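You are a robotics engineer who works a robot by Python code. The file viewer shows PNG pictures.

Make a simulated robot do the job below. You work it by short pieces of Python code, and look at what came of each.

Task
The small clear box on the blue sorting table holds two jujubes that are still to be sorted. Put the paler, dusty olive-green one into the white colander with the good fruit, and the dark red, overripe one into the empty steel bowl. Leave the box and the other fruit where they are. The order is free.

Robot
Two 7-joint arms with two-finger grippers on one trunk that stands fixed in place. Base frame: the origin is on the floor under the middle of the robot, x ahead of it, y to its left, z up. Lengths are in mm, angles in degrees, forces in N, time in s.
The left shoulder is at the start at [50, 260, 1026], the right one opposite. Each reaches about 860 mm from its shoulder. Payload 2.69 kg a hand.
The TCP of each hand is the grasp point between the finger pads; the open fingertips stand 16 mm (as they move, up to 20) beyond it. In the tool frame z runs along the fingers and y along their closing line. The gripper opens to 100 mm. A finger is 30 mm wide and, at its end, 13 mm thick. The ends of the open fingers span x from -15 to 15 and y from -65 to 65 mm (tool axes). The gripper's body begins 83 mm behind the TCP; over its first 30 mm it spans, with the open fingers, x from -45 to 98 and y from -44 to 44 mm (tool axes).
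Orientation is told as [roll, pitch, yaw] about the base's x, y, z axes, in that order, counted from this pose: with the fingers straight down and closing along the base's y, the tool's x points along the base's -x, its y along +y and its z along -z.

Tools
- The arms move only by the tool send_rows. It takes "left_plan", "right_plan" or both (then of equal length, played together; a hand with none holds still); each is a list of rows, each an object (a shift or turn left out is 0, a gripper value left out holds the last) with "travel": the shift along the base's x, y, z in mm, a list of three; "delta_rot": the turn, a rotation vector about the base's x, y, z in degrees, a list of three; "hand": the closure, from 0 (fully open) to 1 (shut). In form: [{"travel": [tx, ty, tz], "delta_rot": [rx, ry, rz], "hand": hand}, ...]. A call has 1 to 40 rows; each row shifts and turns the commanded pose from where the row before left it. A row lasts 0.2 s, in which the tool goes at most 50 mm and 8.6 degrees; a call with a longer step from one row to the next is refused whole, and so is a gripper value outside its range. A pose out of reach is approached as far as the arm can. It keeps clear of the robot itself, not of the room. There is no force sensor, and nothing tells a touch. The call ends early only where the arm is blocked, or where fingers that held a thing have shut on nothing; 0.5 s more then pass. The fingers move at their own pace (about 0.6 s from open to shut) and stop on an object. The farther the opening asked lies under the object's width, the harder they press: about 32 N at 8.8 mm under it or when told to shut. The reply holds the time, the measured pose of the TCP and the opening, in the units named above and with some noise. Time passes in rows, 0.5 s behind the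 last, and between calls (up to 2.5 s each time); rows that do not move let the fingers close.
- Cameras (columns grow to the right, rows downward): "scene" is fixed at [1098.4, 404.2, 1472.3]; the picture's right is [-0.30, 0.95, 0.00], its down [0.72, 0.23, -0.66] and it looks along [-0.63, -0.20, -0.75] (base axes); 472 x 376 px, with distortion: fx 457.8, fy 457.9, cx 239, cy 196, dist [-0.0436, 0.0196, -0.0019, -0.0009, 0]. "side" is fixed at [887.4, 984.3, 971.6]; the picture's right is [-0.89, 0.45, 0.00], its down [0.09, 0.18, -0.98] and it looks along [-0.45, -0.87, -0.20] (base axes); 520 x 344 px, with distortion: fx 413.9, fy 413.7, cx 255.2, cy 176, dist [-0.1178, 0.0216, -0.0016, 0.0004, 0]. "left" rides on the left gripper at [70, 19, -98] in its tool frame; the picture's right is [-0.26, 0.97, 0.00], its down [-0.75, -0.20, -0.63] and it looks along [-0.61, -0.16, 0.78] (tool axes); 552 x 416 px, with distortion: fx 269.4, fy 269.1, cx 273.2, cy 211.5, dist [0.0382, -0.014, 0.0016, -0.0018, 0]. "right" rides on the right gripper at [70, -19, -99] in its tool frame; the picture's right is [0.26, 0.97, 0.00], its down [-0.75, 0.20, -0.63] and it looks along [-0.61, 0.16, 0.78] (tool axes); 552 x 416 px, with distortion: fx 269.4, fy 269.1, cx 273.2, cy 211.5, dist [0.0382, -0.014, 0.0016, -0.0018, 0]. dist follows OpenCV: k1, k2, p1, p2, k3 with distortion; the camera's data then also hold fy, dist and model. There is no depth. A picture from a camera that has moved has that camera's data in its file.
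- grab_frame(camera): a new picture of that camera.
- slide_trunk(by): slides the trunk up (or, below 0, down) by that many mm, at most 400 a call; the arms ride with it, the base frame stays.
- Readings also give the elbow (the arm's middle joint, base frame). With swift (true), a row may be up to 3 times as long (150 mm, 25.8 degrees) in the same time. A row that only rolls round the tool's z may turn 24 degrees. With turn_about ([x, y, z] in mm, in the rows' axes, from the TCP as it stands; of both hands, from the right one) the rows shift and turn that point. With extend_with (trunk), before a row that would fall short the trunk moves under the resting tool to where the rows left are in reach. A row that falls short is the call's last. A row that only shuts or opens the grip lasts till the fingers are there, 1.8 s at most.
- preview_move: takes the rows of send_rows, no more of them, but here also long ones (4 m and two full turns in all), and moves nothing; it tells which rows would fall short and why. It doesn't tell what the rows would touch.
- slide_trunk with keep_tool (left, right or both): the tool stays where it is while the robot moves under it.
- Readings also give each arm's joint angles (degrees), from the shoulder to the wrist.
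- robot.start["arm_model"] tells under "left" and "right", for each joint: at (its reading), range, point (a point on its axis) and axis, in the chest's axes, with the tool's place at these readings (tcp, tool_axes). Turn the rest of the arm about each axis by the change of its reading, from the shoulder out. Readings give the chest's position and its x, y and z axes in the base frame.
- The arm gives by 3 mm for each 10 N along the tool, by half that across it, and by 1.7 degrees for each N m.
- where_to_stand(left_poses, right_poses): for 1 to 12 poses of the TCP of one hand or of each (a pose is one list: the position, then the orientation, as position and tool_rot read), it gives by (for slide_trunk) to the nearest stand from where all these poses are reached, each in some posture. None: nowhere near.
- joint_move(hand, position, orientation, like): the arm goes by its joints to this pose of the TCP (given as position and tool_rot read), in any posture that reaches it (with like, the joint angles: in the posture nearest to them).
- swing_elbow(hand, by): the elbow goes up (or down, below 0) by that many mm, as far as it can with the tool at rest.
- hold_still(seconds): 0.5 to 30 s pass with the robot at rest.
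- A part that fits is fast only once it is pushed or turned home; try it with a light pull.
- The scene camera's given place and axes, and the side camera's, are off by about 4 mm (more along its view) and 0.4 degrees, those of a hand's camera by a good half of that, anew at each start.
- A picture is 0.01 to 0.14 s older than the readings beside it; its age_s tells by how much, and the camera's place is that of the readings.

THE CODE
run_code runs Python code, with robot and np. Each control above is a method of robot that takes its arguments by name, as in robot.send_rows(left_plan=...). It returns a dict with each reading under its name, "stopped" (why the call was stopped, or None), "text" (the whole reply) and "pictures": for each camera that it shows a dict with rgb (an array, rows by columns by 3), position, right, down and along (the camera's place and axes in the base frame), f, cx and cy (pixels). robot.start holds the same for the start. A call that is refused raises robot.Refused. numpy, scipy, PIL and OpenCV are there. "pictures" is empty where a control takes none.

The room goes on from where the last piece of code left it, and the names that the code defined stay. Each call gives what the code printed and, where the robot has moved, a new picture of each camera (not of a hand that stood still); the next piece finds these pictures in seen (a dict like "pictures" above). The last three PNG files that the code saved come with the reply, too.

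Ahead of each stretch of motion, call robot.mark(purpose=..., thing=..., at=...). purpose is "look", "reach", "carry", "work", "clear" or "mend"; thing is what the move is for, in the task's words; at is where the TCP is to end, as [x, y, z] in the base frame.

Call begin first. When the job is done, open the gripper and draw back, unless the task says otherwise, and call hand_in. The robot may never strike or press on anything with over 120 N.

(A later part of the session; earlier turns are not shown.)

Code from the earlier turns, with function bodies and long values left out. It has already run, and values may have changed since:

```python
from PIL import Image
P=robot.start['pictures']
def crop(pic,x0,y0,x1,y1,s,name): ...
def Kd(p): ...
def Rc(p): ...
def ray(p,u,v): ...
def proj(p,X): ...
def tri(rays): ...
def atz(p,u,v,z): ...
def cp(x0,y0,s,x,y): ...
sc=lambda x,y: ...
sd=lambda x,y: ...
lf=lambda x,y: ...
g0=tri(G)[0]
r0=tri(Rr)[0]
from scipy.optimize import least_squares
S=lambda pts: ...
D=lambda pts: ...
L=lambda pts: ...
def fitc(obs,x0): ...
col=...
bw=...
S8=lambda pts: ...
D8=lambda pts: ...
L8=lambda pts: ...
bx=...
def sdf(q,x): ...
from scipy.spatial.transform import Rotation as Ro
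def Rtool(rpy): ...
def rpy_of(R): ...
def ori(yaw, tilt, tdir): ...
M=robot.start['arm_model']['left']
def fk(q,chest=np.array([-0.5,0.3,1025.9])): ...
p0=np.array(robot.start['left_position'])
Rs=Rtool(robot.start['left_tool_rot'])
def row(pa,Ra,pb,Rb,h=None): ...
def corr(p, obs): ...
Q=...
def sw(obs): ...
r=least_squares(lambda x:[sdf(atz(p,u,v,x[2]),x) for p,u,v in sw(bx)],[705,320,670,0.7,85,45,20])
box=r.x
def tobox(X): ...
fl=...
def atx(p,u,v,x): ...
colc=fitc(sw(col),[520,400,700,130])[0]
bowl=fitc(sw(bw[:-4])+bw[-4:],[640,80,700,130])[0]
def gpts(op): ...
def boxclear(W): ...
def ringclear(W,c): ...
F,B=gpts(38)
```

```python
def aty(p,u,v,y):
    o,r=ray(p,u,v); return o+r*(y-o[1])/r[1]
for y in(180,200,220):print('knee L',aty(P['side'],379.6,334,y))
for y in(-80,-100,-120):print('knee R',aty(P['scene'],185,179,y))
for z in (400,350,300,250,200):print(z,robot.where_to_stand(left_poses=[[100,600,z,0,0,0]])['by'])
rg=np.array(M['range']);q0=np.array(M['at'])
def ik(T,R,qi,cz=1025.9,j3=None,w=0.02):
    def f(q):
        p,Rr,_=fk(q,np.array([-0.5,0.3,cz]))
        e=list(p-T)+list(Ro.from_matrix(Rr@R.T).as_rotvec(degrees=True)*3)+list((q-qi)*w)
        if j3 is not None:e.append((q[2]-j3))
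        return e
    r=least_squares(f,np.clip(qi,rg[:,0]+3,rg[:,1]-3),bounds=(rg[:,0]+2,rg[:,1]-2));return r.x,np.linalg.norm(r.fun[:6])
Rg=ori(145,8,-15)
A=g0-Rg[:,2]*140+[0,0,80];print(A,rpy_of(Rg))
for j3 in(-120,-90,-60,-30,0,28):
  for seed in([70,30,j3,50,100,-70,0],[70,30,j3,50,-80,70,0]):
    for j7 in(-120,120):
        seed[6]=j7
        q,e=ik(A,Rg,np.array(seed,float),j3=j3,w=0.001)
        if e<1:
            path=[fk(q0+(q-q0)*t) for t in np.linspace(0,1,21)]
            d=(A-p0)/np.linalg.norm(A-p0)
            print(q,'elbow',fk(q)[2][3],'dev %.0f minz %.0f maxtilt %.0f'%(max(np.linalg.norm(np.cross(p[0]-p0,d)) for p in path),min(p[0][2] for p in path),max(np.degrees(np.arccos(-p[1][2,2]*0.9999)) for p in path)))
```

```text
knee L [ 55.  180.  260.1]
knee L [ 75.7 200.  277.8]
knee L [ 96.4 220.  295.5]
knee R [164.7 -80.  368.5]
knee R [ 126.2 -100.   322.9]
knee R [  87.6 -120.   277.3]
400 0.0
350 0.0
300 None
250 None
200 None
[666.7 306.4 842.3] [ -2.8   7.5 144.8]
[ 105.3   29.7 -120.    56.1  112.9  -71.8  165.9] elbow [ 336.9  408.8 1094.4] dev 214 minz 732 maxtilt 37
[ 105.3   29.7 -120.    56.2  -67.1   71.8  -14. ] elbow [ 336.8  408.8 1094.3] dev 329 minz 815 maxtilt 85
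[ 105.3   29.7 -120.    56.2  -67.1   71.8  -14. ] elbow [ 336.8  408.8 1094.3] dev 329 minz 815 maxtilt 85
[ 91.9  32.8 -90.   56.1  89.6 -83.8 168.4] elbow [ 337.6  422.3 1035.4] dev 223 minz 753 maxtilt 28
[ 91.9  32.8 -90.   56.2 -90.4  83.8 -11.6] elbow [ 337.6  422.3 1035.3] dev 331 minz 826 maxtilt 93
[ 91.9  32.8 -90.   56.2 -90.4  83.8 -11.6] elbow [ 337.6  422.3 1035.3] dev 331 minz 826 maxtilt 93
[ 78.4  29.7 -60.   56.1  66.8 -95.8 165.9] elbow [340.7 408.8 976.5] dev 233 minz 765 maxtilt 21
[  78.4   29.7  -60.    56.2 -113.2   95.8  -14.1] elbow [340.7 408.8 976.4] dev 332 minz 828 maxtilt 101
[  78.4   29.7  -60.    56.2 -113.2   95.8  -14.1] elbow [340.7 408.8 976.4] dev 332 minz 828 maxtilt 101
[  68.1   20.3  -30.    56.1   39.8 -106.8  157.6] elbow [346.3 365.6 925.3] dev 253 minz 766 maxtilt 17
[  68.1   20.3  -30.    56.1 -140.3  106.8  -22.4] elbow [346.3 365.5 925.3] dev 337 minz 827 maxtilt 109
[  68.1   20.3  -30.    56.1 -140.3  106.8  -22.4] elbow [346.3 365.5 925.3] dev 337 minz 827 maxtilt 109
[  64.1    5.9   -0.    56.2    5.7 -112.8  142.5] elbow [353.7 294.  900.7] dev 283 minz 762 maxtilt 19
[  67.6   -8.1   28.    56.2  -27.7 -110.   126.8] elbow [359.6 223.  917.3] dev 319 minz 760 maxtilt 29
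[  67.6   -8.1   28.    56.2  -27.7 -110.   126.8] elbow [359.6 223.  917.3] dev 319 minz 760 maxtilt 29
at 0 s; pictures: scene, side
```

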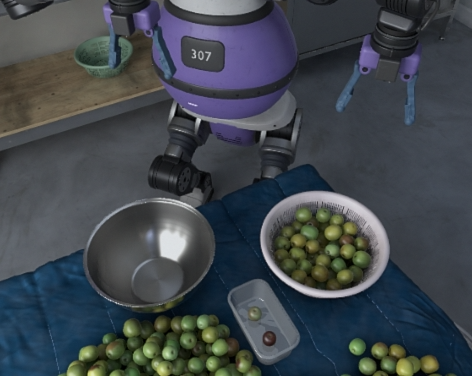

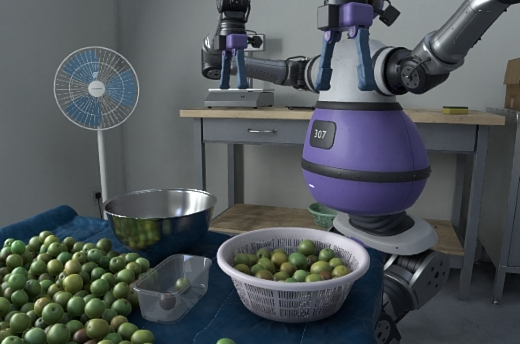

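```python
def segd(p,a,b):
    t=np.clip((p-a)@(b-a)/((b-a)@(b-a)),0,1);return np.linalg.norm(p-a-t*(b-a))
Rg=ori(140,6,-10)
for A in ([670,305,840],[670,305,800],[660,320,860],[640,340,860],[620,370,880],[660,330,830]):
  A=np.array(A,float)
  for j3 in(-140,-120,-100,-80,-60):
    q,e=ik(A,Rg,np.array([90,30,j3,50,90,-80,150.]),j3=j3,w=0.001)
    path=[fk(q0+(q-q0)*t) for t in np.linspace(0,1,21)]
    print(A,q,'%.1f dev %.0f minz %.0f'%(e,max(segd(p[0],p0,A) for p in path),min(p[0][2] for p in path)))
A=np.array([670,305,840.]);q,e=ik(A,Rg,np.array([90,30,-100,50,90,-80,150.]),j3=-100,w=0.001)
print(np.array([fk(q0+(q-q0)*t)[0] for t in np.linspace(0,1,11)]))
for nm,T,R in (('g',g0+[0,0,8],Rg),('col',np.array([530,400,705]),ori(135,0,0)),('r',r0+[-3,0,10],ori(140,16,-5)),('bowl',np.array([660,77,635]),ori(115,8,-15))):
    for j3 in(-120,-90,-60):print(nm,ik(T,R,q,cz=946,j3=j3,w=0.001))
```

```text
[670. 305. 840.] [ 111.1   22.  -140.    52.   132.2  -67.2  154.6] 0.0 dev 221 minz 702
[670. 305. 840.] [ 104.2   27.3 -120.    52.   113.6  -74.3  159.5] 0.0 dev 222 minz 722
[670. 305. 840.] [  96.    29.9 -100.    52.1   97.2  -81.9  161.6] 0.0 dev 227 minz 737
[670. 305. 840.] [ 87.4  29.9 -80.   52.1  81.6 -89.6 161.6] 0.0 dev 234 minz 749
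[670. 305. 840.] [ 79.2  27.3 -60.   52.1  65.6 -97.2 159.3] 0.0 dev 242 minz 756
[670. 305. 800.] [ 107.3   22.  -140.    52.   131.2  -63.5  155. ] 0.0 dev 222 minz 677
[670. 305. 800.] [ 100.4   27.2 -120.    52.   112.3  -70.7  159.8] 0.0 dev 227 minz 697
[670. 305. 800.] [  92.2   29.9 -100.    52.    95.8  -78.3  161.8] 0.0 dev 232 minz 712
[670. 305. 800.] [ 83.6  29.9 -80.   52.   80.2 -86.  161.5] 0.0 dev 241 minz 724
[670. 305. 800.] [ 75.4  27.3 -60.   52.   64.3 -93.5 159.1] 0.0 dev 250 minz 730
[660. 320. 860.] [ 114.3   24.9 -140.    55.4  131.2  -68.3  154.7] 0.0 dev 212 minz 723
[660. 320. 860.] [ 107.    30.4 -120.    55.4  113.3  -75.7  159.6] 0.0 dev 213 minz 742
[660. 320. 860.] [  98.3   33.1 -100.    55.4   97.6  -83.6  161.8] 0.0 dev 217 minz 757
[660. 320. 860.] [ 89.1  33.1 -80.   55.4  82.7 -91.5 161.8] 0.0 dev 223 minz 769
[660. 320. 860.] [ 80.4  30.4 -60.   55.4  67.2 -99.4 159.7] 0.0 dev 230 minz 776
[640. 340. 860.] [ 117.1   29.9 -140.    62.4  128.1  -67.1  156.2] 0.0 dev 196 minz 740
[640. 340. 860.] [ 108.7   35.8 -120.    62.4  111.2  -75.2  161.1] 0.0 dev 200 minz 758
[640. 340. 860.] [  98.9   38.6 -100.    62.4   96.9  -83.5  163.2] 0.0 dev 204 minz 773
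[640. 340. 860.] [ 88.7  38.6 -80.   62.4  83.4 -91.8 163.2] 0.0 dev 210 minz 783
[640. 340. 860.] [  78.9   35.8  -60.    62.4   69.3 -100.1  161.2] 0.0 dev 217 minz 790
[620. 370. 880.] [ 121.2   35.4 -140.    67.   125.5  -68.9  155.6] 0.0 dev 184 minz 763
[620. 370. 880.] [ 112.1   41.4 -120.    67.   110.   -77.4  160.2] 0.0 dev 189 minz 782
[620. 370. 880.] [ 101.6   44.2 -100.    67.    97.1  -85.6  162.2] 0.0 dev 193 minz 797
[620. 370. 880.] [ 90.5  44.2 -80.   67.   85.  -93.8 162.4] 0.0 dev 198 minz 808
[620. 370. 880.] [  79.9   41.4  -60.    67.    72.1 -102.1  160.7] 0.0 dev 204 minz 815
[660. 330. 830.] [ 111.5   25.9 -140.    55.4  130.1  -65.6  154.1] 0.0 dev 212 minz 704
[660. 330. 830.] [ 104.1   31.4 -120.    55.4  112.1  -73.1  158.9] 0.0 dev 216 minz 724
[660. 330. 830.] [  95.4   34.  -100.    55.4   96.5  -80.9  160.9] 0.0 dev 221 minz 740
[660. 330. 830.] [ 86.2  34.  -80.   55.4  81.8 -88.8 160.8] 0.0 dev 228 minz 752
[660. 330. 830.] [ 77.4  31.4 -60.   55.4  66.6 -96.5 158.6] 0.0 dev 236 minz 759
[[440.4 430.9 989. ]
 [426.3 510.3 977.5]
 [412.3 563.7 940. ]
 [410.3 585.5 885.4]
 [426.  575.3 827. ]
 [457.5 538.4 777.8]
 [498.8 484.4 746.7]
 [543.1 424.7 737. ]
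 [586.7 370.4 748.6]
 [629.  329.5 781.9]
 [670.  305.  840. ]]
g (array([  89.2,   20.8, -120. ,   38.8,  113.6,  -65. ,  154.2]), np.float64(2.3618957306555797e-05))
g (array([ 79.8,  23.2, -90. ,  38.8,  86.6, -74.2, 156. ]), np.float64(1.5391116929769536e-05))
g (array([ 70.4,  20.9, -60. ,  38.8,  60.8, -83.2, 153.3]), np.float64(1.8690623407571336e-05))
col (array([ 106.2,   55.5, -120. ,   86.3,  100.6,  -74.4,  161.9]), np.float64(2.2245344290213805e-05))
col (array([ 85.7,  58.5, -90. ,  86.3,  88. , -86.2, 162.8]), np.float64(2.2281407517086152e-05))
col (array([ 65.2,  55.5, -60. ,  86.3,  75.5, -98. , 161.1]), np.float64(2.2529689961126136e-05))
r (array([  87.3,   21.9, -120. ,   32.6,  114.9,  -55.7,  147.4]), np.float64(3.996765278884811e-05))
r (array([ 79.3,  23.9, -90. ,  32.6,  87.2, -63.4, 149.2]), np.float64(2.7235293253623268e-05))
r (array([ 71.2,  22. , -60. ,  32.6,  61.3, -71. , 146.9]), np.float64(2.577610225969627e-05))
bowl (array([  90.5,    2. , -120. ,   43.6,  109.6,  -62.9,  153.8]), np.float64(2.0445700499469406e-05))
bowl (array([ 79.5,   4.9, -90. ,  43.6,  80. , -74.5, 154.8]), np.float64(1.7367099650766857e-05))
bowl (array([ 68.5,   2. , -60. ,  43.6,  51.7, -85.2, 150. ]), np.float64(2.316272252558519e-05))
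at 0 s; pictures: none, as the robot has not moved
```

```python
A=np.array([640,335,860.]);q,e=ik(A,Rg,np.array([90,30,-90,50,90,-80,150.]),j3=-90,w=0.001)
robot.mark(purpose='reach',thing='olive-green jujube',at=[float(v) for v in g0+[0,0,8]])
try:
    w=robot.joint_move(hand='left',position=A.tolist(),orientation=rpy_of(Rg).tolist(),like=q.tolist());print(w['text'])
except robot.Refused as ex: print('refused',ex)
```

```text
clock: 4.4
left_position: [640.8, 334.5, 860.0]
left_tool_rot: [-3.2, 5.2, 139.7]
left_opening: 99.9
left_joint angles: [92.1, 38.7, -86.4, 62.9, 87.7, -89.3, 164.0]
left_elbow: [320.1, 454.0, 1038.6]
right_position: [444.7, -4.4, 992.8]
right_tool_rot: [0.0, -0.1, 0.0]
right_opening: 100.0
right_joint angles: [96.3, 8.4, -67.8, 86.5, -84.8, 113.4, -99.7]
right_elbow: [376.5, -287.4, 1067.3]
trunk travel left (down, up): [-84.0, 239.0]
chest position: [0.0, -0.1, 1025.6]
chest axes: [[1.0, 0.0, 0.0002], [0.0, 1.0, 0.0], [-0.0002, 0.0, 1.0]]
at 4 s; pictures: scene, left, side
```

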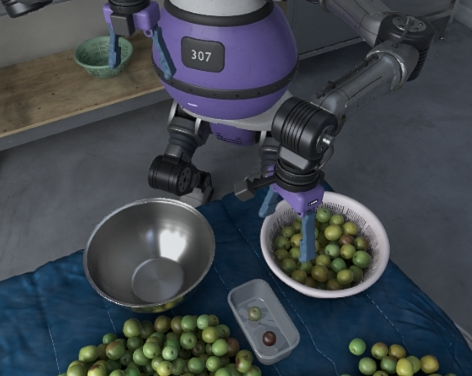

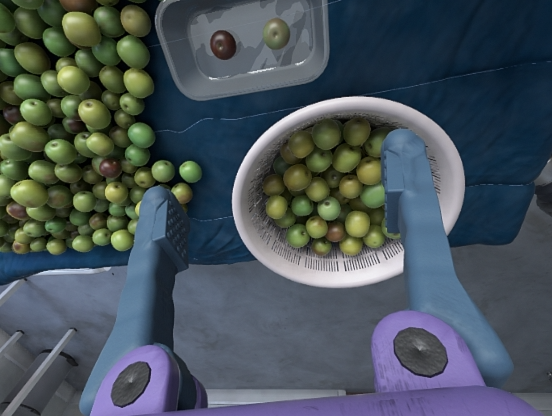

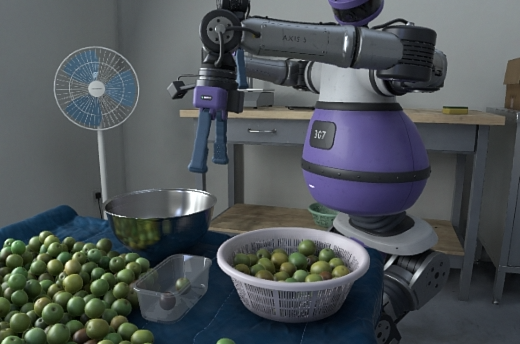

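```python
V1=dict(seen)
print(proj(V1['left'],[g0,r0]))
w=robot.slide_trunk(by=-80);print(w['text'])
V2={'left':robot.grab_frame(camera='left')['pictures']['left']}
print(proj(V2['left'],[g0,r0]))
crop(V1['left'],150,0,340,110,5,'a.png')
crop(V2['left'],110,0,350,150,4,'b.png')
```

```text
[[272.1  36. ]
 [219.7  46.7]]
clock: 6.0
left_position: [639.3, 335.5, 781.0]
left_tool_rot: [-3.0, 5.3, 139.6]
left_opening: 99.9
left_joint angles: [91.8, 38.7, -85.9, 62.8, 87.4, -89.4, 163.8]
left_elbow: [321.7, 449.4, 955.5]
right_position: [444.8, -4.7, 913.5]
right_tool_rot: [0.0, -0.1, 0.1]
right_opening: 100.0
right_joint angles: [95.6, 8.1, -66.9, 86.4, -85.5, 114.1, -99.7]
right_elbow: [376.5, -289.4, 982.2]
trunk travel left (down, up): [-4.0, 319.0]
chest position: [0.0, -0.3, 945.1]
chest axes: [[1.0, 0.0, 0.0002], [0.0, 1.0, 0.0001], [-0.0002, -0.0001, 1.0]]
[[264.   41.3]
 [197.4  54.6]]
at 6 s; pictures: scene, right, left, side, a.png, b.png
```

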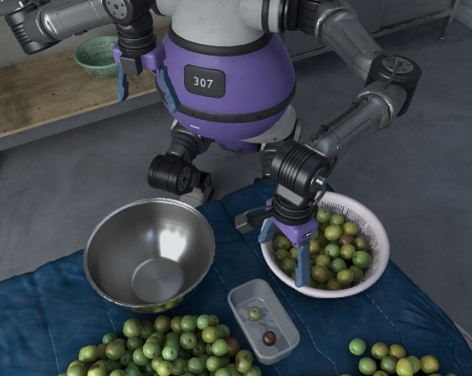

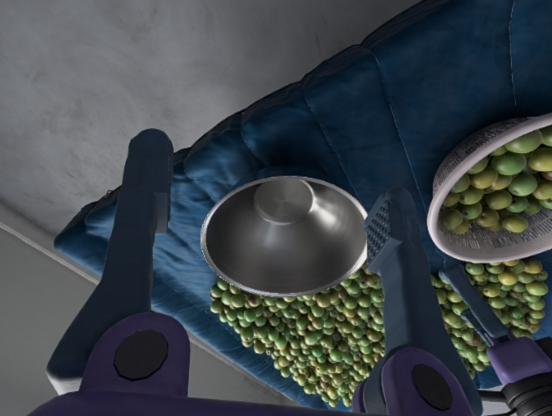

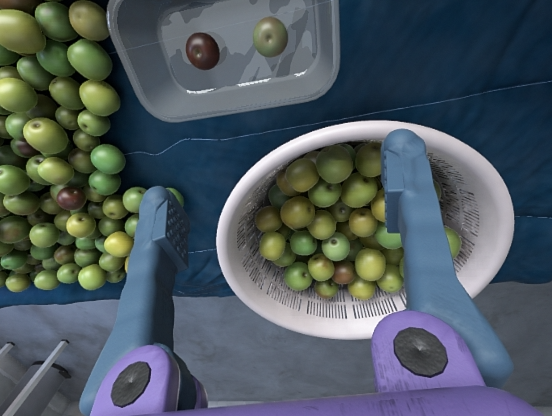

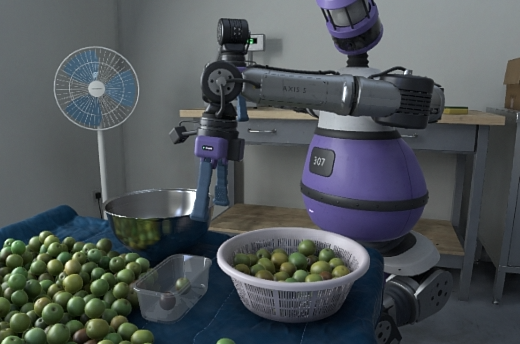

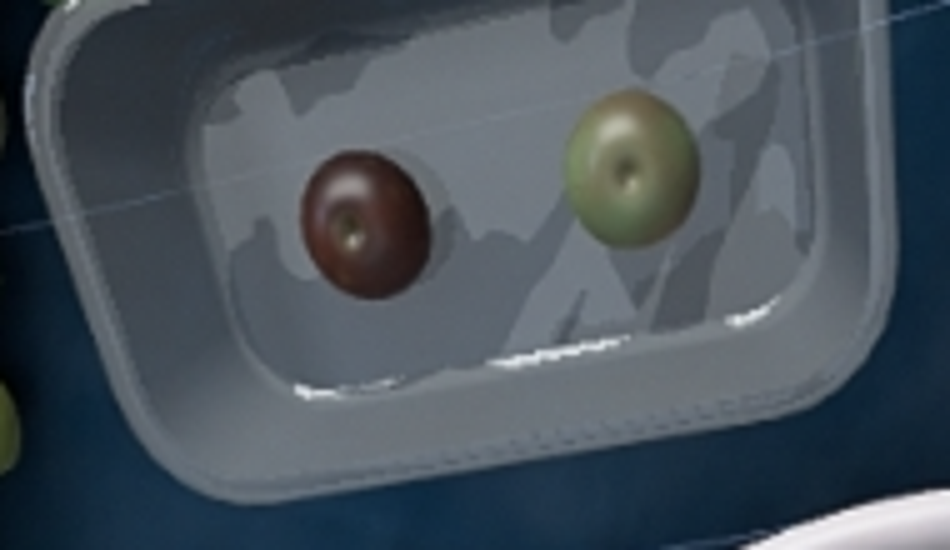

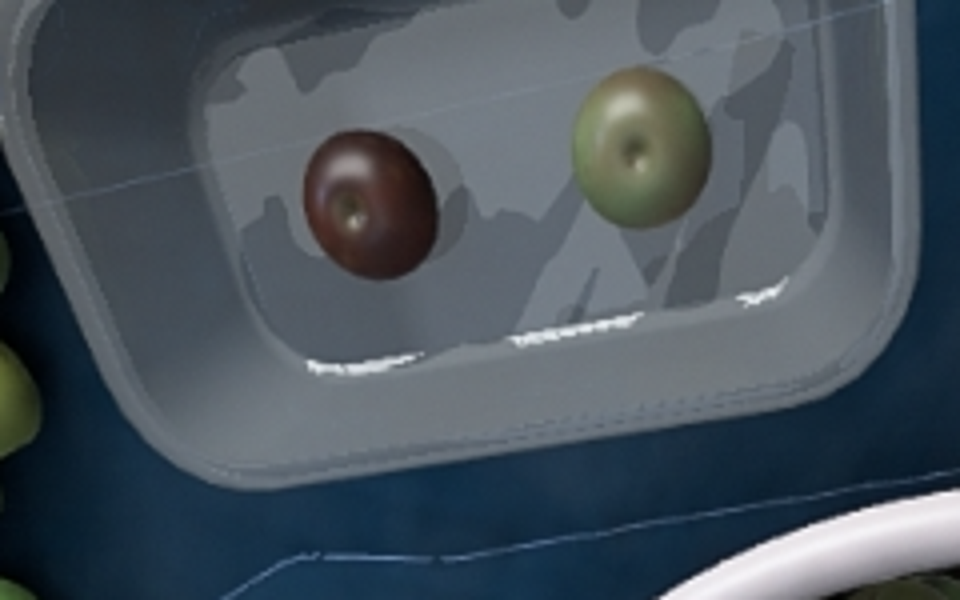

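```python
crop(V2['left'],80,110,520,416,3,'a.png')
crop(V1['left'],120,90,480,300,3,'b.png')
V2['side']=seen['side'];V2['scene']=seen['scene']
crop(V2['side'],160,115,260,230,8,'c.png')
print({k:v for k,v in V2['left'].items() if k!='rgb'})
```

```text
{'position': array([670.5, 276.2, 884.4]), 'right': array([-0.8, -0.6, -0.1]), 'down': array([-0.5,  0.6,  0.6]), 'along': array([-0.3,  0.5, -0.8]), 'f': 269.4, 'cx': 273.2, 'cy': 211.5, 'fy': 269.1, 'dist': array([ 0., -0.,  0., -0.,  0.]), 'model': 'radial', 'age_s': 0.042}
at 6 s; pictures: a.png, b.png, c.png
```

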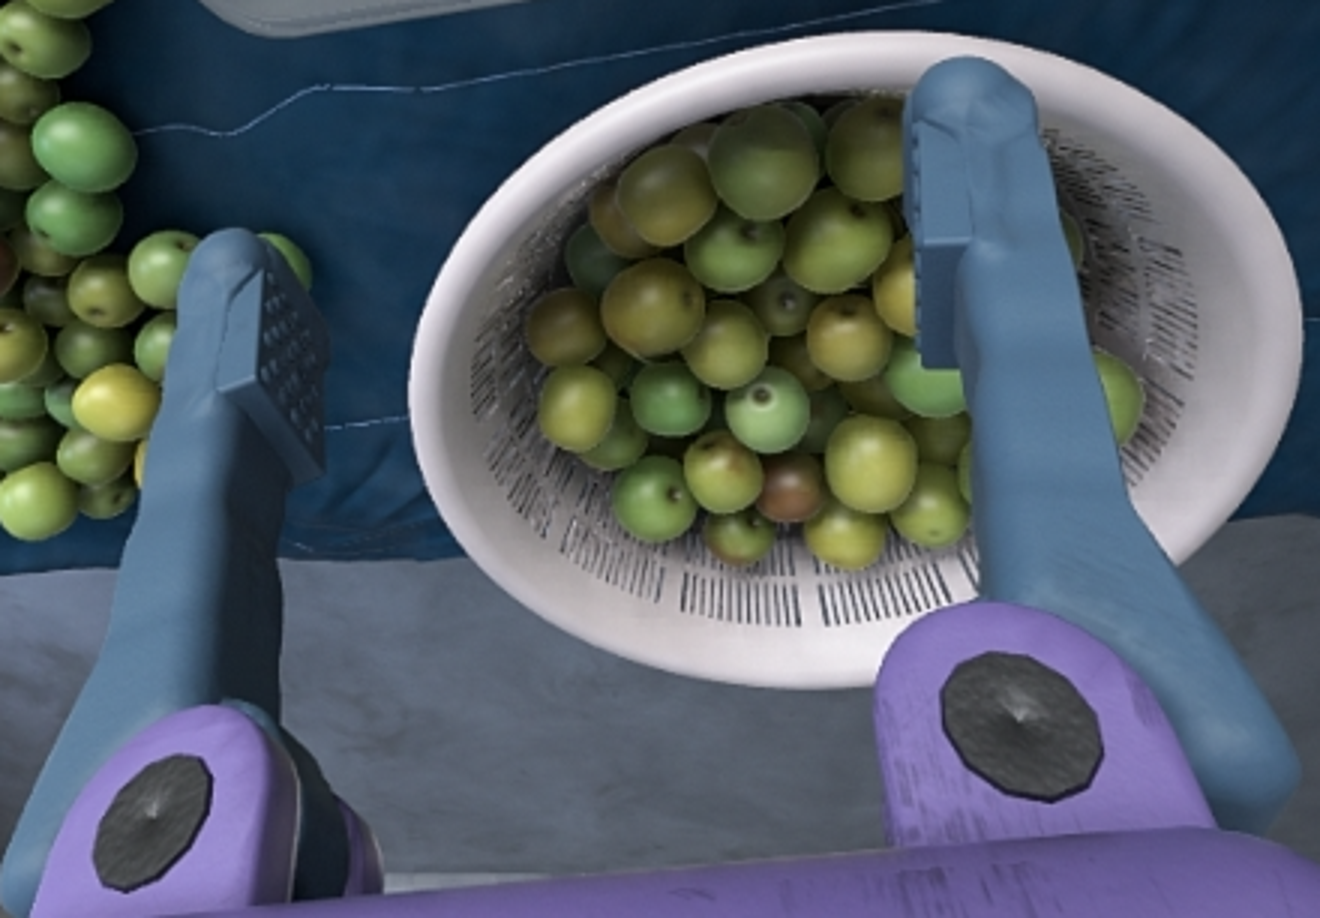

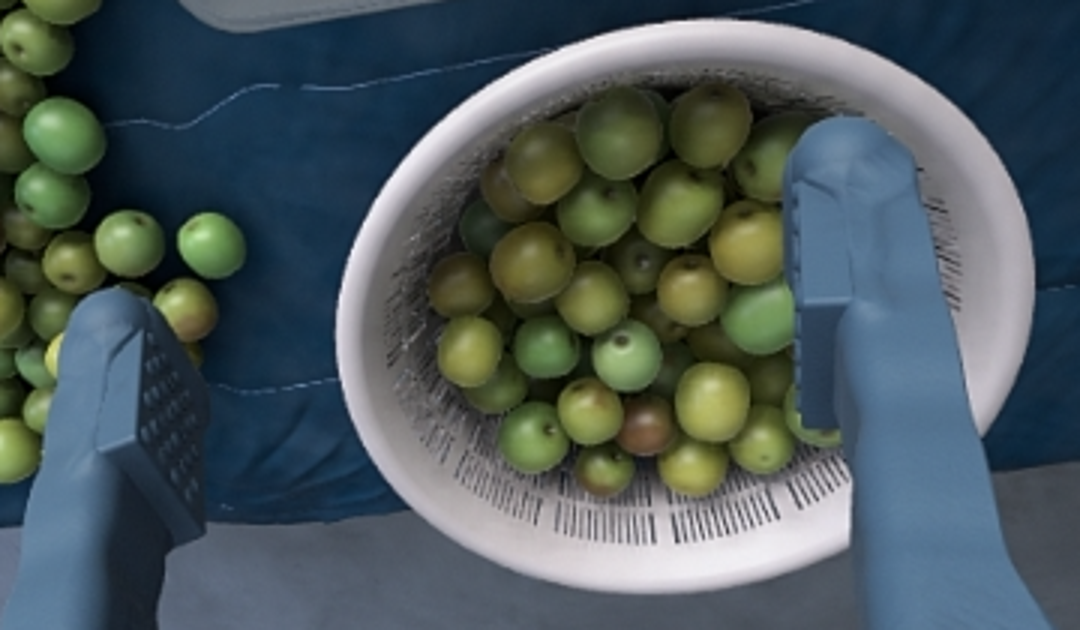

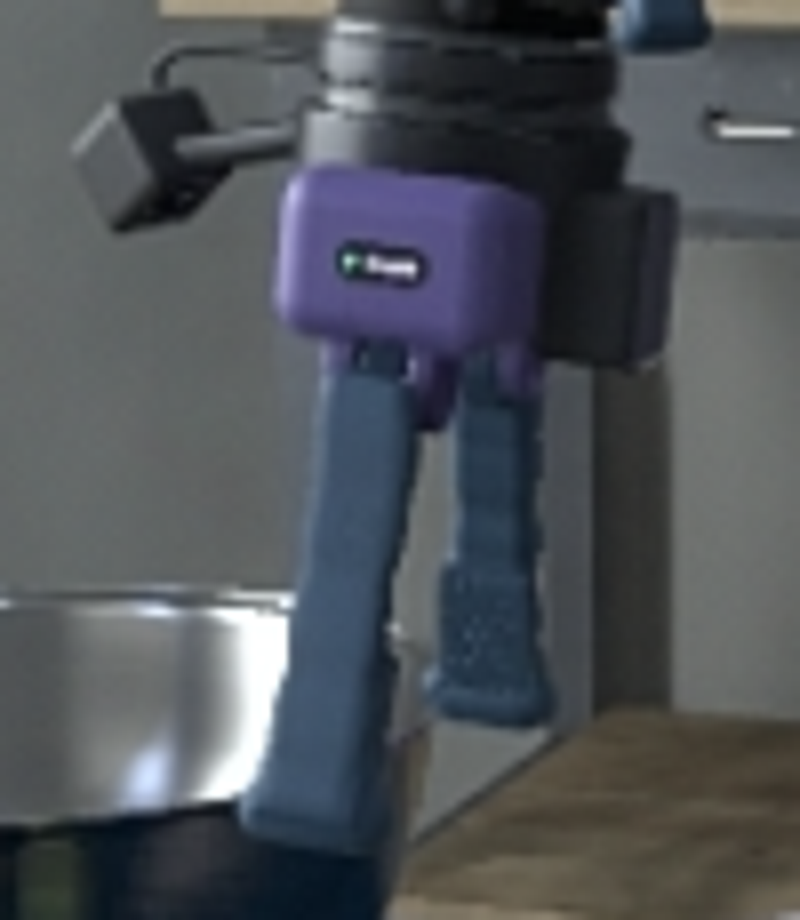

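```python
cams={'sc':(P['scene'],0),'sd':(P['side'],1),'L0':(P['left'],2),'L1':(V1['left'],2),'L2':(V2['left'],2)}
cs={'sc':(70,170,3),'sd':(90,170,4),'L0':(30,0,3),'L1':(120,90,3),'L2':(80,110,3)}
obs={'g':{'sc':cp(210,260,8,359,429),'sd':cp(120,240,8,505,366),'L0':cp(200,170,8,347,238),'L1':cp(150,0,5,633,168),'L2':cp(110,0,4,642,147)},
     'r':{'sc':cp(210,260,8,474,628),'sd':cp(120,240,8,381,490),'L0':cp(200,170,8,537,320),'L1':cp(150,0,5,366,224),'L2':cp(110,0,4,371,205)}}
raw={'A':{'sc':(787,241),'L0':(741,317),'L1':(627,355),'L2':(767,410)},
'B':{'sc':(789,187),'sd':(924,395),'L0':(704,230),'L1':(712,402),'L2':(871,464)},
'C':{'sc':(728,229),'sd':(791,398),'L0':(664,341),'L1':(692,290),'L2':(849,339)},
'D':{'sc':(874,267),'L0':(865,298),'L1':(534,437),'L2':(655,499)},
'E':{'sc':(825,320),'L0':(833,420),'L1':(470,351),'L2':(577,408)},
'F':{'sc':(862,530),'L0':(933,537),'L1':(211,245)},
'G':{'sc':(701,134),'sd':(868,311),'L0':(619,167)},
'H':{'sc':(759,273),'L0':(733,384),'L1':(592,298),'L2':(725,344)},
'I':{'sc':(805,285),'L0':(790,367),'L1':(546,346),'L2':(670,399)},
'J':{'sc':(749,309),'L0':(747,443),'L1':(532,262),'L2':(653,307)},
'K':{'sc':(703,290),'L0':(686,445),'L1':(596,208),'L2':(734,248)},
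'Lf':{'sc':(683,254),'L0':(638,412),'L1':(680,203),'L2':(838,240)},
'M':{'L0':(690,366),'L1':(641,264),'L2':(781,300)}}
for k,d in raw.items():obs[k]={c:cp(*cs[c],*uv) for c,uv in d.items()}
T2=np.array(w['left_position']);R2=Rtool(w['left_tool_rot'])
toolcam=dict(V2['left']);toolcam['position']=np.array([70.,18.8,-98.3])
a15=np.radians(15);b=np.radians(39)
toolcam['right']=np.array([-np.sin(a15),np.cos(a15),0]);toolcam['along']=np.array([-np.sin(b)*np.cos(a15),-np.sin(b)*np.sin(a15),np.cos(b)]);toolcam['down']=np.cross(toolcam['along'],toolcam['right'])
print(R2.T@(V2['left']['position']-T2),Rs.T@(P['left']['position']-p0),1000*R2.T@V2['left']['along'],1000*toolcam['along'])
sym=[((1022,726),(153,822)),((920,241),(257,378)),((970,239),(220,388))]
def adj(p,d):
    R=Rc(p);q=dict(p);q['position']=np.array(p['position'])+R.T@d[:3]
    Rn=Ro.from_rotvec(d[3:],degrees=True).as_matrix()@R
    q['right'],q['down'],q['along']=Rn;return q
def bundle():
    names=list(obs);hv=[c for c in cams if cams[c][1]==2]
    X0=[tri([ray(cams[c][0],*uv) for c,uv in obs[n].items()])[0] for n in names]
    def unpack(x):
        d=x[:18].reshape(3,6);e=x[18:18+6*len(hv)].reshape(-1,6);s=x[18+6*len(hv):27+6*len(hv)].reshape(3,3);X=x[27+6*len(hv):].reshape(-1,3)
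        C={c:adj(p,d[i]+(e[hv.index(c)] if i==2 else 0)) for c,(p,i) in cams.items()}
        return d,e,s,X,C
    def f(x):
        d,e,s,X,C=unpack(x);r=[]
        for n,Xn in zip(names,X):
            for c,uv in obs[n].items():r+=list((proj(C[c],Xn)[0]-uv)/0.45)
        tc=adj(toolcam,d[2])
        for si,(a,b) in zip(s,sym):
            r+=list((proj(tc,si)[0]-cp(80,110,3,*a))/0.8)+list((proj(tc,si*[1,-1,1])[0]-cp(80,110,3,*b))/0.8)
        r+=list((d/np.array([[3,3,5,.3,.3,.3],[3,3,5,.3,.3,.3],[1.7,1.7,2.5,.2,.2,.2]])).ravel())+list((e/np.array([.3,.3,.3,.08,.08,.08])).ravel())
        return np.array(r)
    x0=np.r_[np.zeros(18+6*len(hv)),[16,30,-77,13,42,-25,13,48,-25],np.ravel(X0)]
    r=least_squares(f,x0,loss='soft_l1');d,e,s,X,C=unpack(r.x)
    sig=np.sqrt(np.diag(np.linalg.inv(r.jac.T@r.jac)))[27+6*len(hv):].reshape(-1,3)
    print('rms',np.sqrt(np.mean(r.fun**2)),np.abs(r.fun).max());print(np.round(d,2).tolist());print(s)
    for n,Xn,sg in zip(names,X,sig):print(n,Xn,sg)
    return d,dict(zip(names,X)),C
dcal,XX,CC=bundle()
for n,wpx in(('g',139/4),('r',134/4)):
    v=XX[n]-CC['L2']['position'];print(n,wpx/269.4*(v@CC['L2']['along'])/1.014)
```

```text
[ 71.5  19.8 -98.4] [ 70.3  18.3 -97.8] [-608.6 -162.2  776.7] [-607.9 -162.9  777.1]
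rms 4.376055787077227 37.19302976409002
[[-1.63, 0.45, -1.4, 0.11, 0.37, -0.15], [0.61, 1.08, 1.24, 0.18, -0.27, -0.52], [-1.14, 0.06, -0.75, -0.11, -0.09, 0.2]]
[[ 11.4  31.4 -74.8]
 [ 10.4  41.7 -22.5]
 [ 10.1  46.8 -23.2]]
g [685.4 296.6 618.3] [0.8 0.8 3. ]
r [727.3 339.3 617.2] [0.9 0.8 2.9]
A [505.4 418.2 644.7] [0.7 0.7 2.6]
B [458.8 411.2 649.4] [0.8 0.7 2.5]
C [506.5 374.8 644.9] [0.8 0.7 2.6]
D [510.8 482.1 648.7] [0.7 0.8 2.6]
E [569.2 454.9 656.6] [0.7 0.7 2.6]
F [690.9 507.  613.4] [0.9 1.  3. ]
G [436.7 375.1 672.8] [3.2 4.  3.9]
H [539.  404.3 645.2] [0.7 0.7 2.7]
I [538.2 437.5 644.7] [0.7 0.7 2.6]
J [572.9 403.9 651.3] [0.7 0.7 2.6]
K [566.1 369.3 649.5] [0.7 0.7 2.7]
Lf [540.2 347.7 647.4] [0.8 0.7 2.6]
M [528.2 382.6 631.4] [0.8 0.9 2.7]
g 28.659593184829955
r 28.926010102211848
at 6 s; pictures: none, as the robot has not moved
```

```python
obs['G']={'sc':obs['G']['sc'],'sd':obs['G']['sd'],'L0':cp(30,0,3,547,235)}
dcal,XX,CC=bundle()
def rb(obs_):return [({id(P['scene']):CC['sc'],id(P['side']):CC['sd'],id(P['left']):CC['L0']}.get(id(p),p),u,v) for p,u,v in obs_]
bx2=rb(bx)+[(CC['L2'],)+cp(110,0,4,*q) for q in[(3,90),(60,280),(125,415),(240,491),(500,455),(830,400),(905,320),(920,200),(915,30)]]+[(CC['L1'],)+cp(150,0,5,*q) for q in[(25,90),(55,10),(125,430),(245,505),(550,458),(830,405),(897,280),(890,30)]]
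r=least_squares(lambda x:[sdf(atz(p,u,v,x[2]),x) for p,u,v in bx2],box,loss='soft_l1');box=r.x;print(box,np.degrees(box[3]),r.fun)
colc=fitc(rb(col),colc)[0];bowl=fitc(rb(bw),bowl)[0];print(colc,bowl)
fl2=rb(fl)
r=least_squares(lambda x:[sdf(atz(p,u,v,x[0]),[box[0],box[1],0,box[3],x[1],x[2],x[3]]) for p,u,v in fl2],[602,70,35,18],loss='soft_l1');print('floor',r.x,r.fun)
print(tobox(XX['g']),tobox(XX['r']))
```

```text
rms 0.4751665329993774 1.696717626093055
[[-1.55, 0.4, -2.2, 0.11, 0.41, -0.1], [0.48, 1.13, 2.38, 0.18, -0.19, -0.32], [-0.98, -0.14, -1.04, -0.09, -0.06, 0.18]]
[[ 11.   31.7 -74.6]
 [ 10.1  42.1 -21.8]
 [  9.8  47.3 -22.5]]
g [685.5 296.4 617.9] [0.8 0.8 3. ]
r [727.5 339.1 616.9] [0.9 0.8 2.9]
A [505.3 418.2 644.6] [0.8 0.7 2.6]
B [458.8 411.1 649.6] [0.8 0.7 2.6]
C [506.6 374.6 645. ] [0.7 0.7 2.6]
D [510.7 482.1 648.7] [0.7 0.8 2.7]
E [569.1 454.9 656.6] [0.7 0.7 2.6]
F [691.  507.  613.4] [0.9 1.  3. ]
G [439.5 338.2 662.4] [0.9 0.9 2.8]
H [538.9 404.2 645.1] [0.7 0.7 2.7]
I [538.1 437.4 644.7] [0.7 0.7 2.7]
J [572.9 403.8 651.2] [0.7 0.7 2.7]
K [566.  369.2 649.4] [0.7 0.7 2.7]
Lf [540.1 347.6 647.2] [0.8 0.7 2.7]
M [528.2 382.6 631.3] [0.8 0.8 2.8]
[706.3 317.9 657.9   0.8  81.5  46.3  27.2] 44.56820933712575 [-0.2 -0.3 -0.1 -0.5 -1.7 -0.2 -0.2 -0.1  0.2 -0.   0.3  1.6  0.1  0.5
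 -1.2 -3.8 -1.2  1.3  3.9  0.3  0.   0.6  1.3 -0.6  0.4 -0.1  1.3  1.3
  0.7 -0.1 -0.6 -3.2 -0.1 -0.2  0.2 -0.4  0.3  0.3 -0.4 -0.6 -0.6 -1.6
  1.5  0.3 -0.2  1.2 -0.2 -0.4]
[512.2 396.5 688.9 135.4] [663.6  73.1 723.3 129.9]
floor [599.1  70.8  34.8  17.1] [-1.  -0.4  0.5 -0.5 -0.4  0.3 -0.3  3.1  2.  -0.5 -0.  -0.8 -0.8  1.5
  0.6]
[-29.9  -0.7] [30.   0.3]
at 6 s; pictures: none, as the robot has not moved
```

```python
from PIL import ImageDraw
def over(pic,cam,X,x0,y0,x1,y1,s,name):
    crop(pic,x0,y0,x1,y1,s,name);im=Image.open(name);d=ImageDraw.Draw(im)
    for u,v in proj(cam,X):
        a,b=(u+.5-x0)*s,(v+.5-y0)*s;d.ellipse((a-2,b-2,a+2,b+2),fill='red')
    im.save(name)
tp=np.array([[x,y,16] for x in(-15,0,15) for y in(-58,58)]+[[x,y,-74.6] for x in(-11,11) for y in(-31.7,31.7)])
over(V2['side'],CC['sd'],T2+tp@R2.T,175,150,245,230,12,'a.png')
over(P['side'],CC['sd'],p0+tp@Rs.T,305,20,390,100,12,'b.png')
over(P['scene'],CC['sc'],p0+tp@Rs.T,325,50,430,135,9,'c.png')
```

```text
at 6 s; pictures: a.png, b.png, c.png
```

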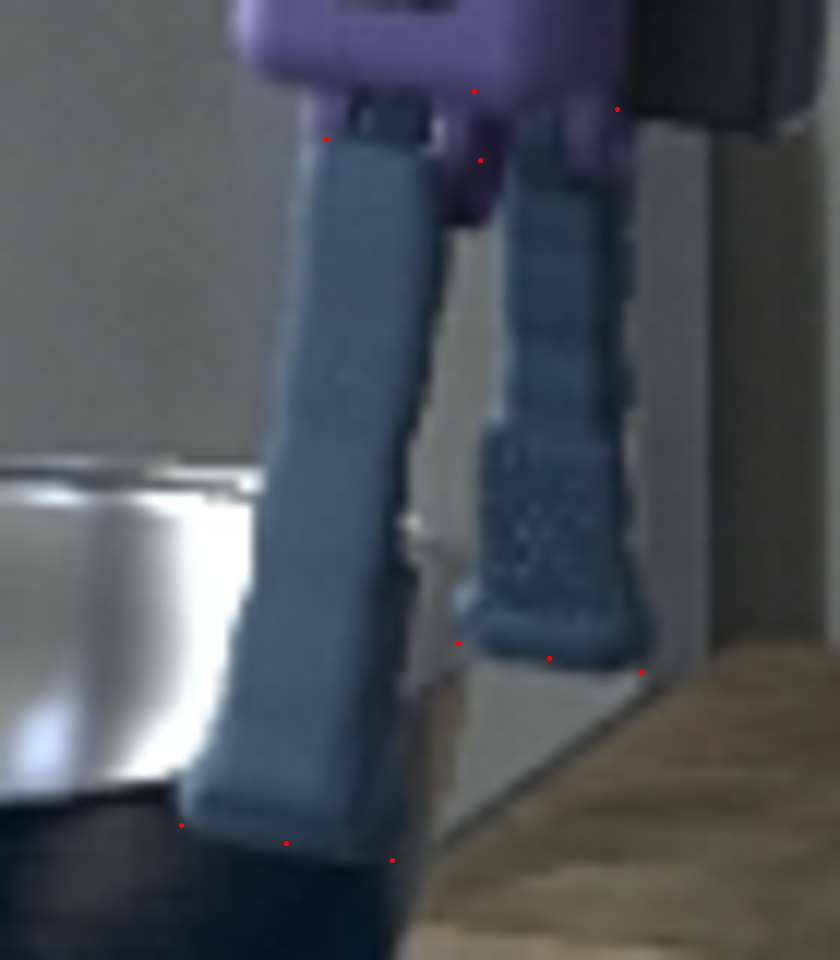

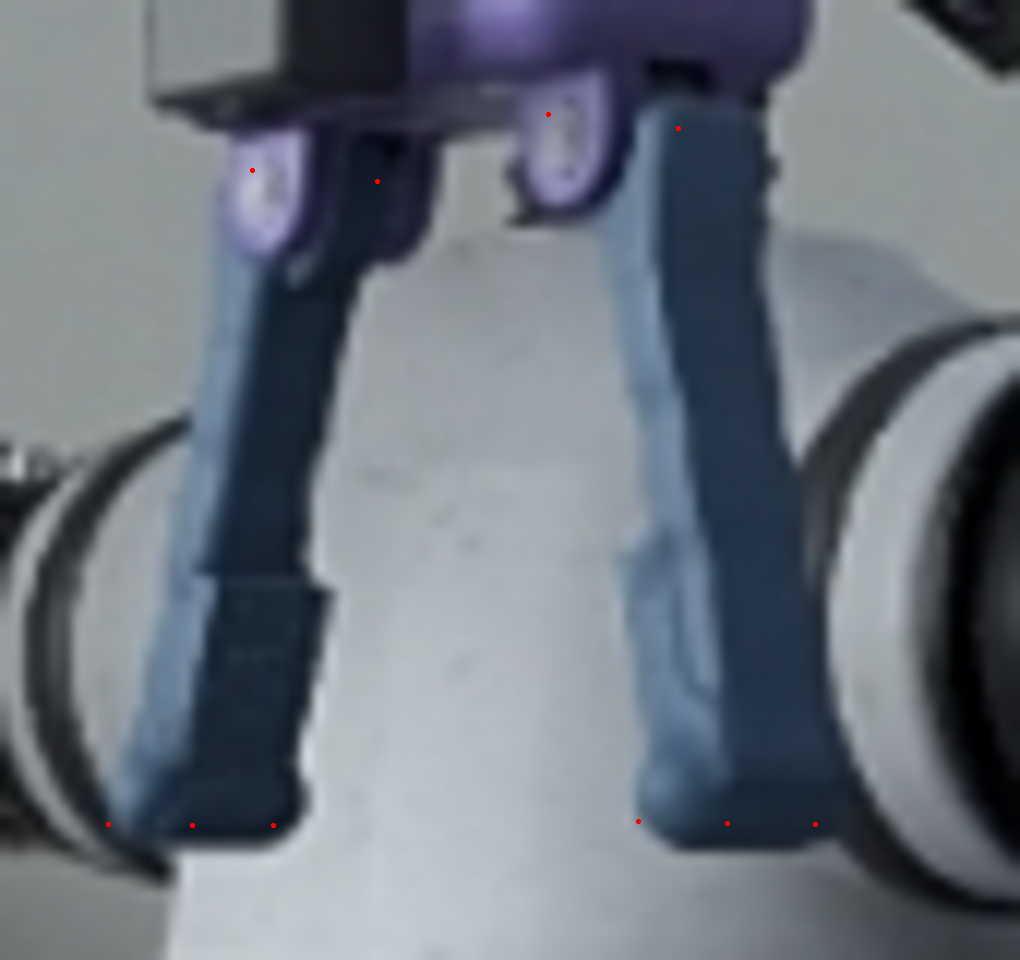

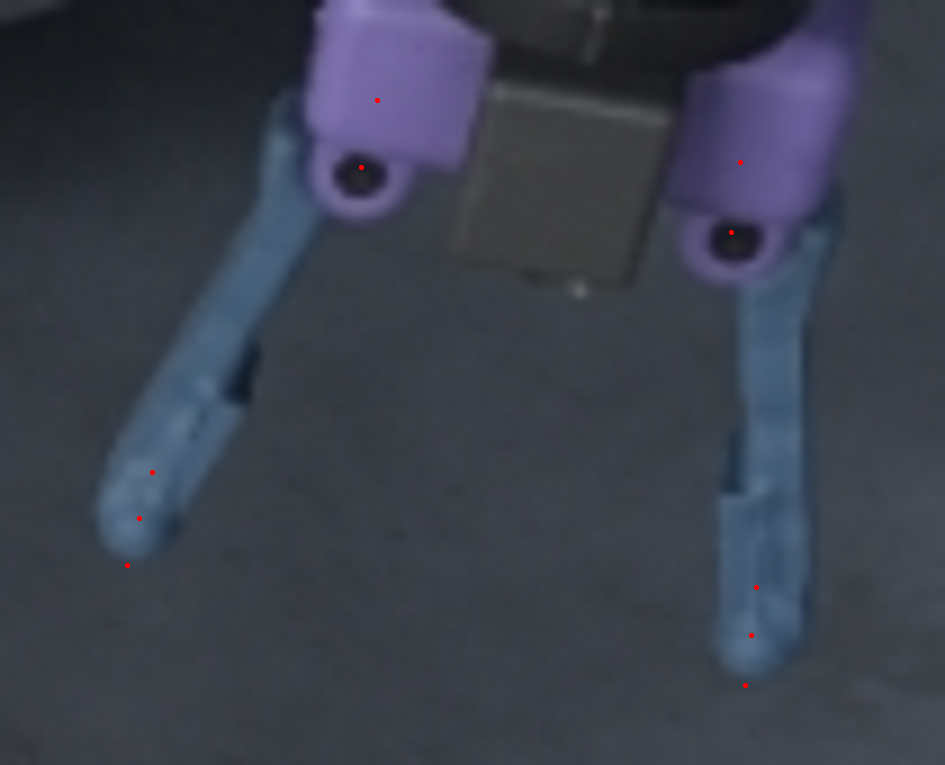

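```python
from scipy.spatial.transform import Slerp
from scipy.special import comb
g1=XX['g']+[0,0,1.5];r1=XX['r']+[0,0,1.8]
def bez(pts,Ra,Rb,n,h=None,rspan=(0,1),hspan=(0,1)):
    pts=np.array(pts,float);k=len(pts)-1;u=np.linspace(0,1,400)
    C=sum(comb(k,i)*np.outer(u**i*(1-u)**(k-i),pts[i]) for i in range(k+1))
    s=np.r_[0,np.cumsum(np.linalg.norm(np.diff(C,axis=0),axis=1))];s/=s[-1]
    t=np.linspace(0,1,n+1);e=0.25*t+0.75*(3*t**2-2*t**3)
    Pp=np.array([np.interp(e,s,C[:,j]) for j in range(3)]).T
    sp=lambda ab:np.clip((e-ab[0])/(ab[1]-ab[0]),0,1)
    Rr=Slerp([0,1],Ro.from_matrix([Ra,Rb]))(sp(rspan)).as_matrix()
    hh=[None]*(n+1) if h is None else h[0]+(h[1]-h[0])*sp(hspan)
    return [row(Pp[i],Rr[i],Pp[i+1],Rr[i+1],hh[i+1]) for i in range(n)],Pp,Rr
def pose(w):return np.array(w['left_position']),Rtool(w['left_tool_rot'])
Rg=ori(138,5,-15)
Tg=g1-Rg[:,2]*9;H=Tg-Rg[:,2]*62
rows,Pp,Rr=bez([T2,H-Rg[:,2]*55,H],R2,Rg,7,h=(0,0.57),hspan=(0,0.7))
pv=robot.preview_move(left_plan=rows)['text'];print(pv)
if 'would fall short' not in pv:
    robot.mark(purpose='reach',thing='olive-green jujube',at=Tg.tolist())
    w=robot.send_rows(left_plan=rows);print(w['text'],H)
```

```text
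every row is in reach
clock: 7.7
left_position: [679.7, 298.4, 688.5]
left_tool_rot: [-2.5, 4.3, 138.5]
left_opening: 43.3
left_joint angles: [83.5, 26.0, -85.9, 45.2, 84.3, -81.9, 157.7]
left_elbow: [354.7, 389.8, 910.9]
right_position: [444.8, -5.2, 911.8]
right_tool_rot: [0.0, -0.1, 0.0]
right_opening: 100.0
right_joint angles: [95.6, 8.2, -66.9, 86.5, -85.5, 114.1, -99.6]
right_elbow: [378.3, -290.5, 983.7]
left joints allow a turn about the tool's z of: [330.0, -10.0]
trunk travel left (down, up): [-4.0, 319.0]
chest position: [0.1, -0.3, 945.1]
chest axes: [[1.0, 0.0, 0.0], [0.0, 1.0, 0.0], [0.0, 0.0, 1.0]] [679.5 298.  690.1]
at 8 s; pictures: scene, left, side
```

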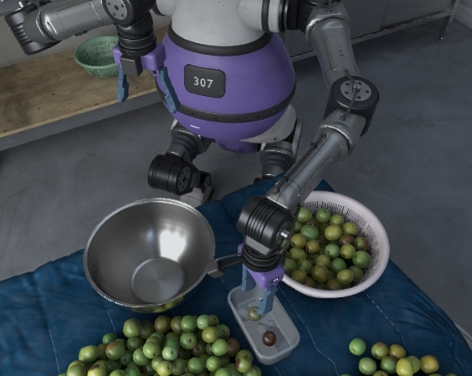

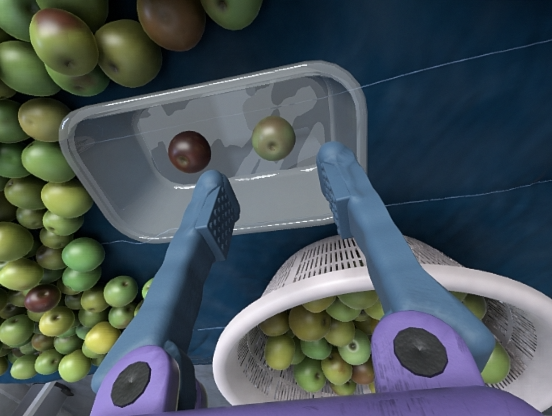

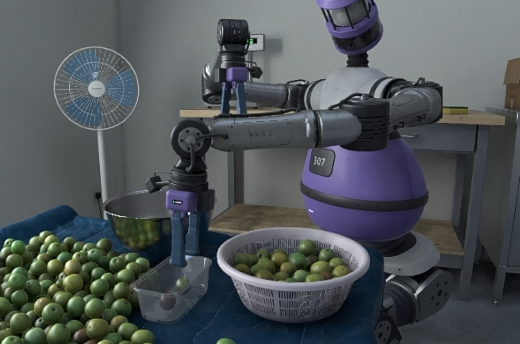

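```python
V3=dict(seen);T3,R3=pose(w)
c3=adj(V3['left'],dcal[2])
tp=np.array([[x,y,13.5] for x in(-15,15) for y in(-26,26)])
over(V3['left'],c3,np.r_[[XX['g'],XX['r']],T3+tp@R3.T],140,90,380,260,5,'a.png')
tp=np.array([[x,y,20] for x in(-15,0,15) for y in(-26,26)])
over(V3['side'],CC['sd'],np.r_[[XX['g'],XX['r']],T3+tp@R3.T],140,230,220,325,11,'b.png')
print(R3.T@(XX['g']-T3),R3.T@(V3['left']['position']-T3))
B=np.array([[x,y,z] for x in(-25,25) for y in(-46,46) for z in(-83,-118)]+[[-45,y,-83] for y in(-17,17)]+[[x,y,z] for x in(60,98) for y in(5,40) for z in(-90,-120)],float)
print(ringclear(Tg+B@Rg.T,colc+[0,0,6,0]),ringclear(Tg+B@Rg.T,bowl+[0,0,3,0]))
```

```text
[ 0.3  0.7 70.9] [ 71.1  21.3 -98.3]
[ 51.1  68.2  31.1  53.9  96.  106.1  80.   91.4  22.8  15.6 117.9 126.
 115.6 123.7 155.3 161.5 153.2 159.5] [147.7 149.5  81.   83.8 121.2 123.4  44.7  49.5 138.4 114.9  59.9  65.3
  29.   38.2  47.   54.7  13.3  30.5]
at 8 s; pictures: a.png, b.png
```

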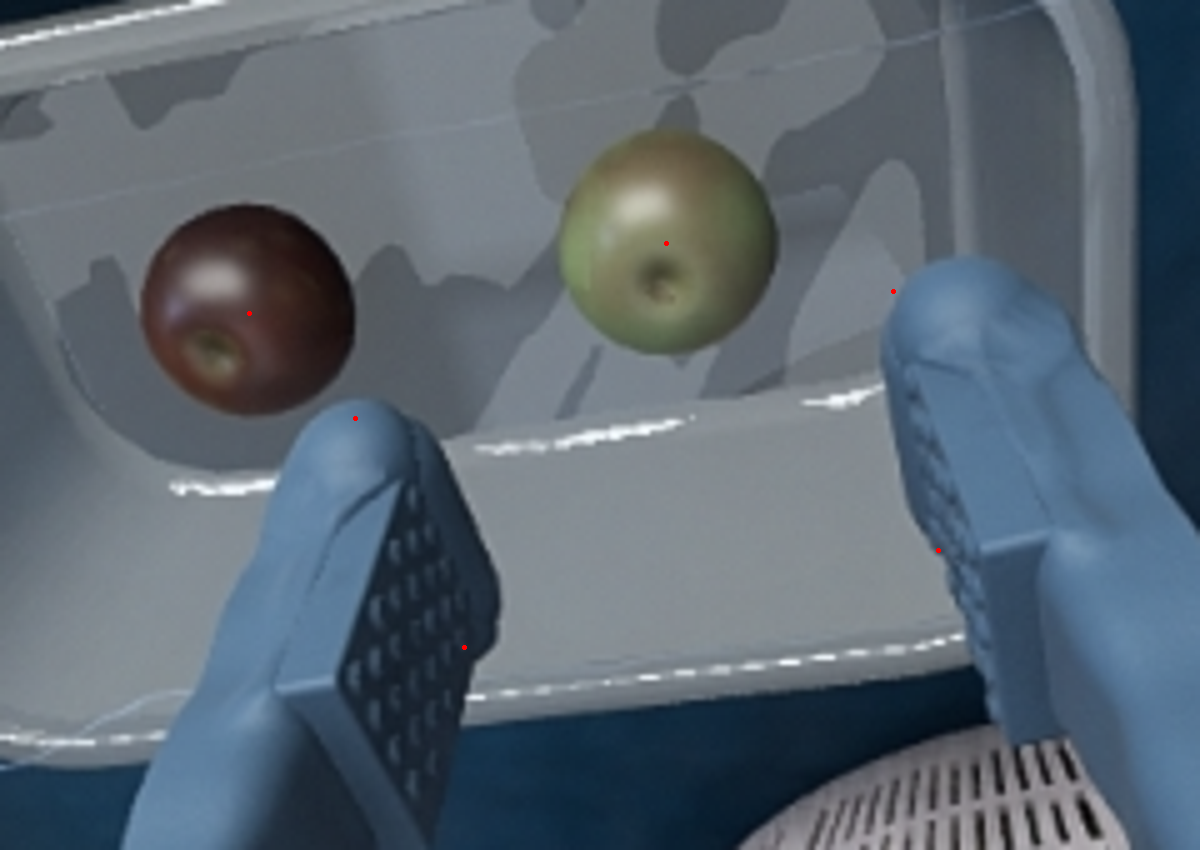

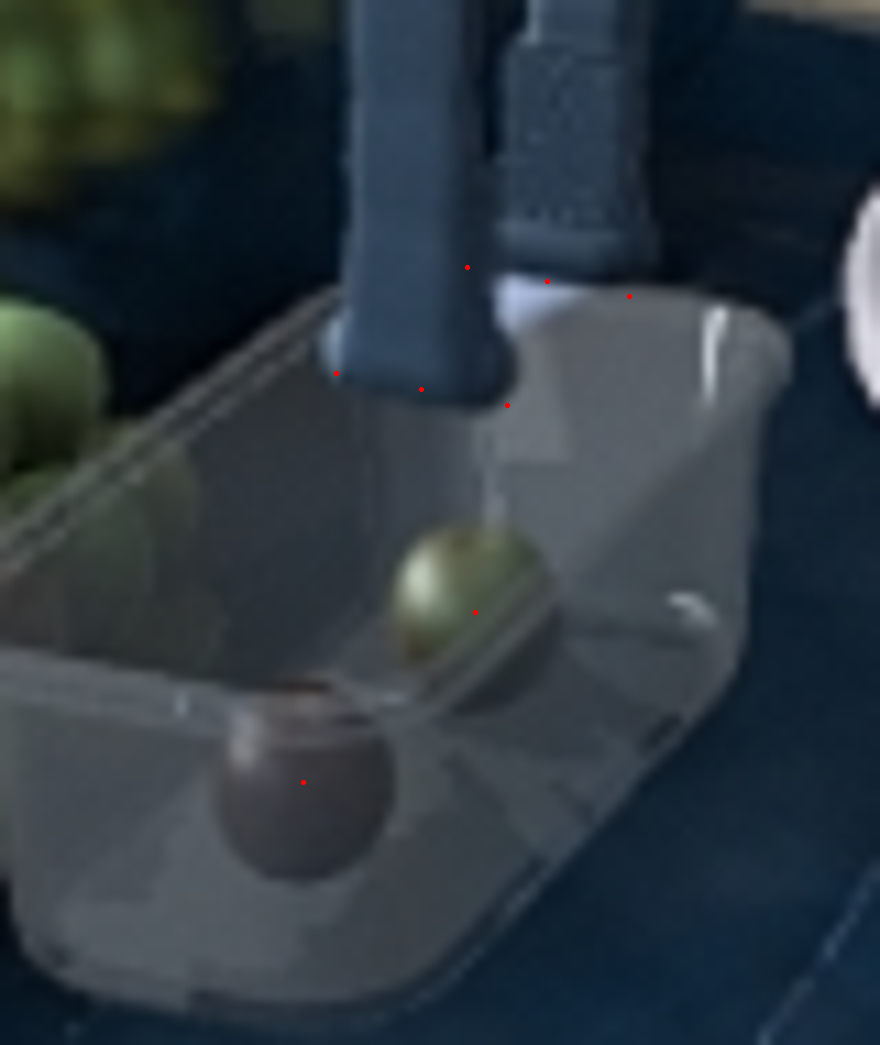

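```python
Tg=T3+R3@[0.3,-0.5,61.0]
rows,_,_=bez([T3,Tg],R3,R3,6,h=(0.60,0.60))
rows.append({'hand':0.76})
robot.mark(purpose='reach',thing='olive-green jujube',at=Tg.tolist())
w=robot.send_rows(left_plan=rows);print(w['text'],Tg)
s=robot.grab_frame(camera='side')['pictures']['side'];crop(s,120,190,250,330,7,'b.png')
```

```text
clock: 9.9
left_position: [685.5, 296.5, 628.6]
left_tool_rot: [-2.4, 4.3, 138.1]
left_opening: 28.1
left_joint angles: [79.2, 21.6, -88.2, 36.4, 85.6, -75.7, 153.1]
left_elbow: [357.5, 364.4, 883.3]
right_position: [444.8, -5.2, 911.7]
right_tool_rot: [0.0, -0.1, 0.0]
right_opening: 100.0
right_joint angles: [95.6, 8.2, -66.9, 86.5, -85.5, 114.1, -99.6]
right_elbow: [378.3, -290.5, 983.7]
left joints allow a turn about the tool's z of: [320.0, -20.0]
trunk travel left (down, up): [-4.0, 319.0]
chest position: [0.1, -0.3, 945.0]
chest axes: [[1.0, 0.0, 0.0], [0.0, 1.0, 0.0], [0.0, 0.0, 1.0]] [685.4 297.5 627.8]
at 10 s; pictures: scene, left, side, b.png
```

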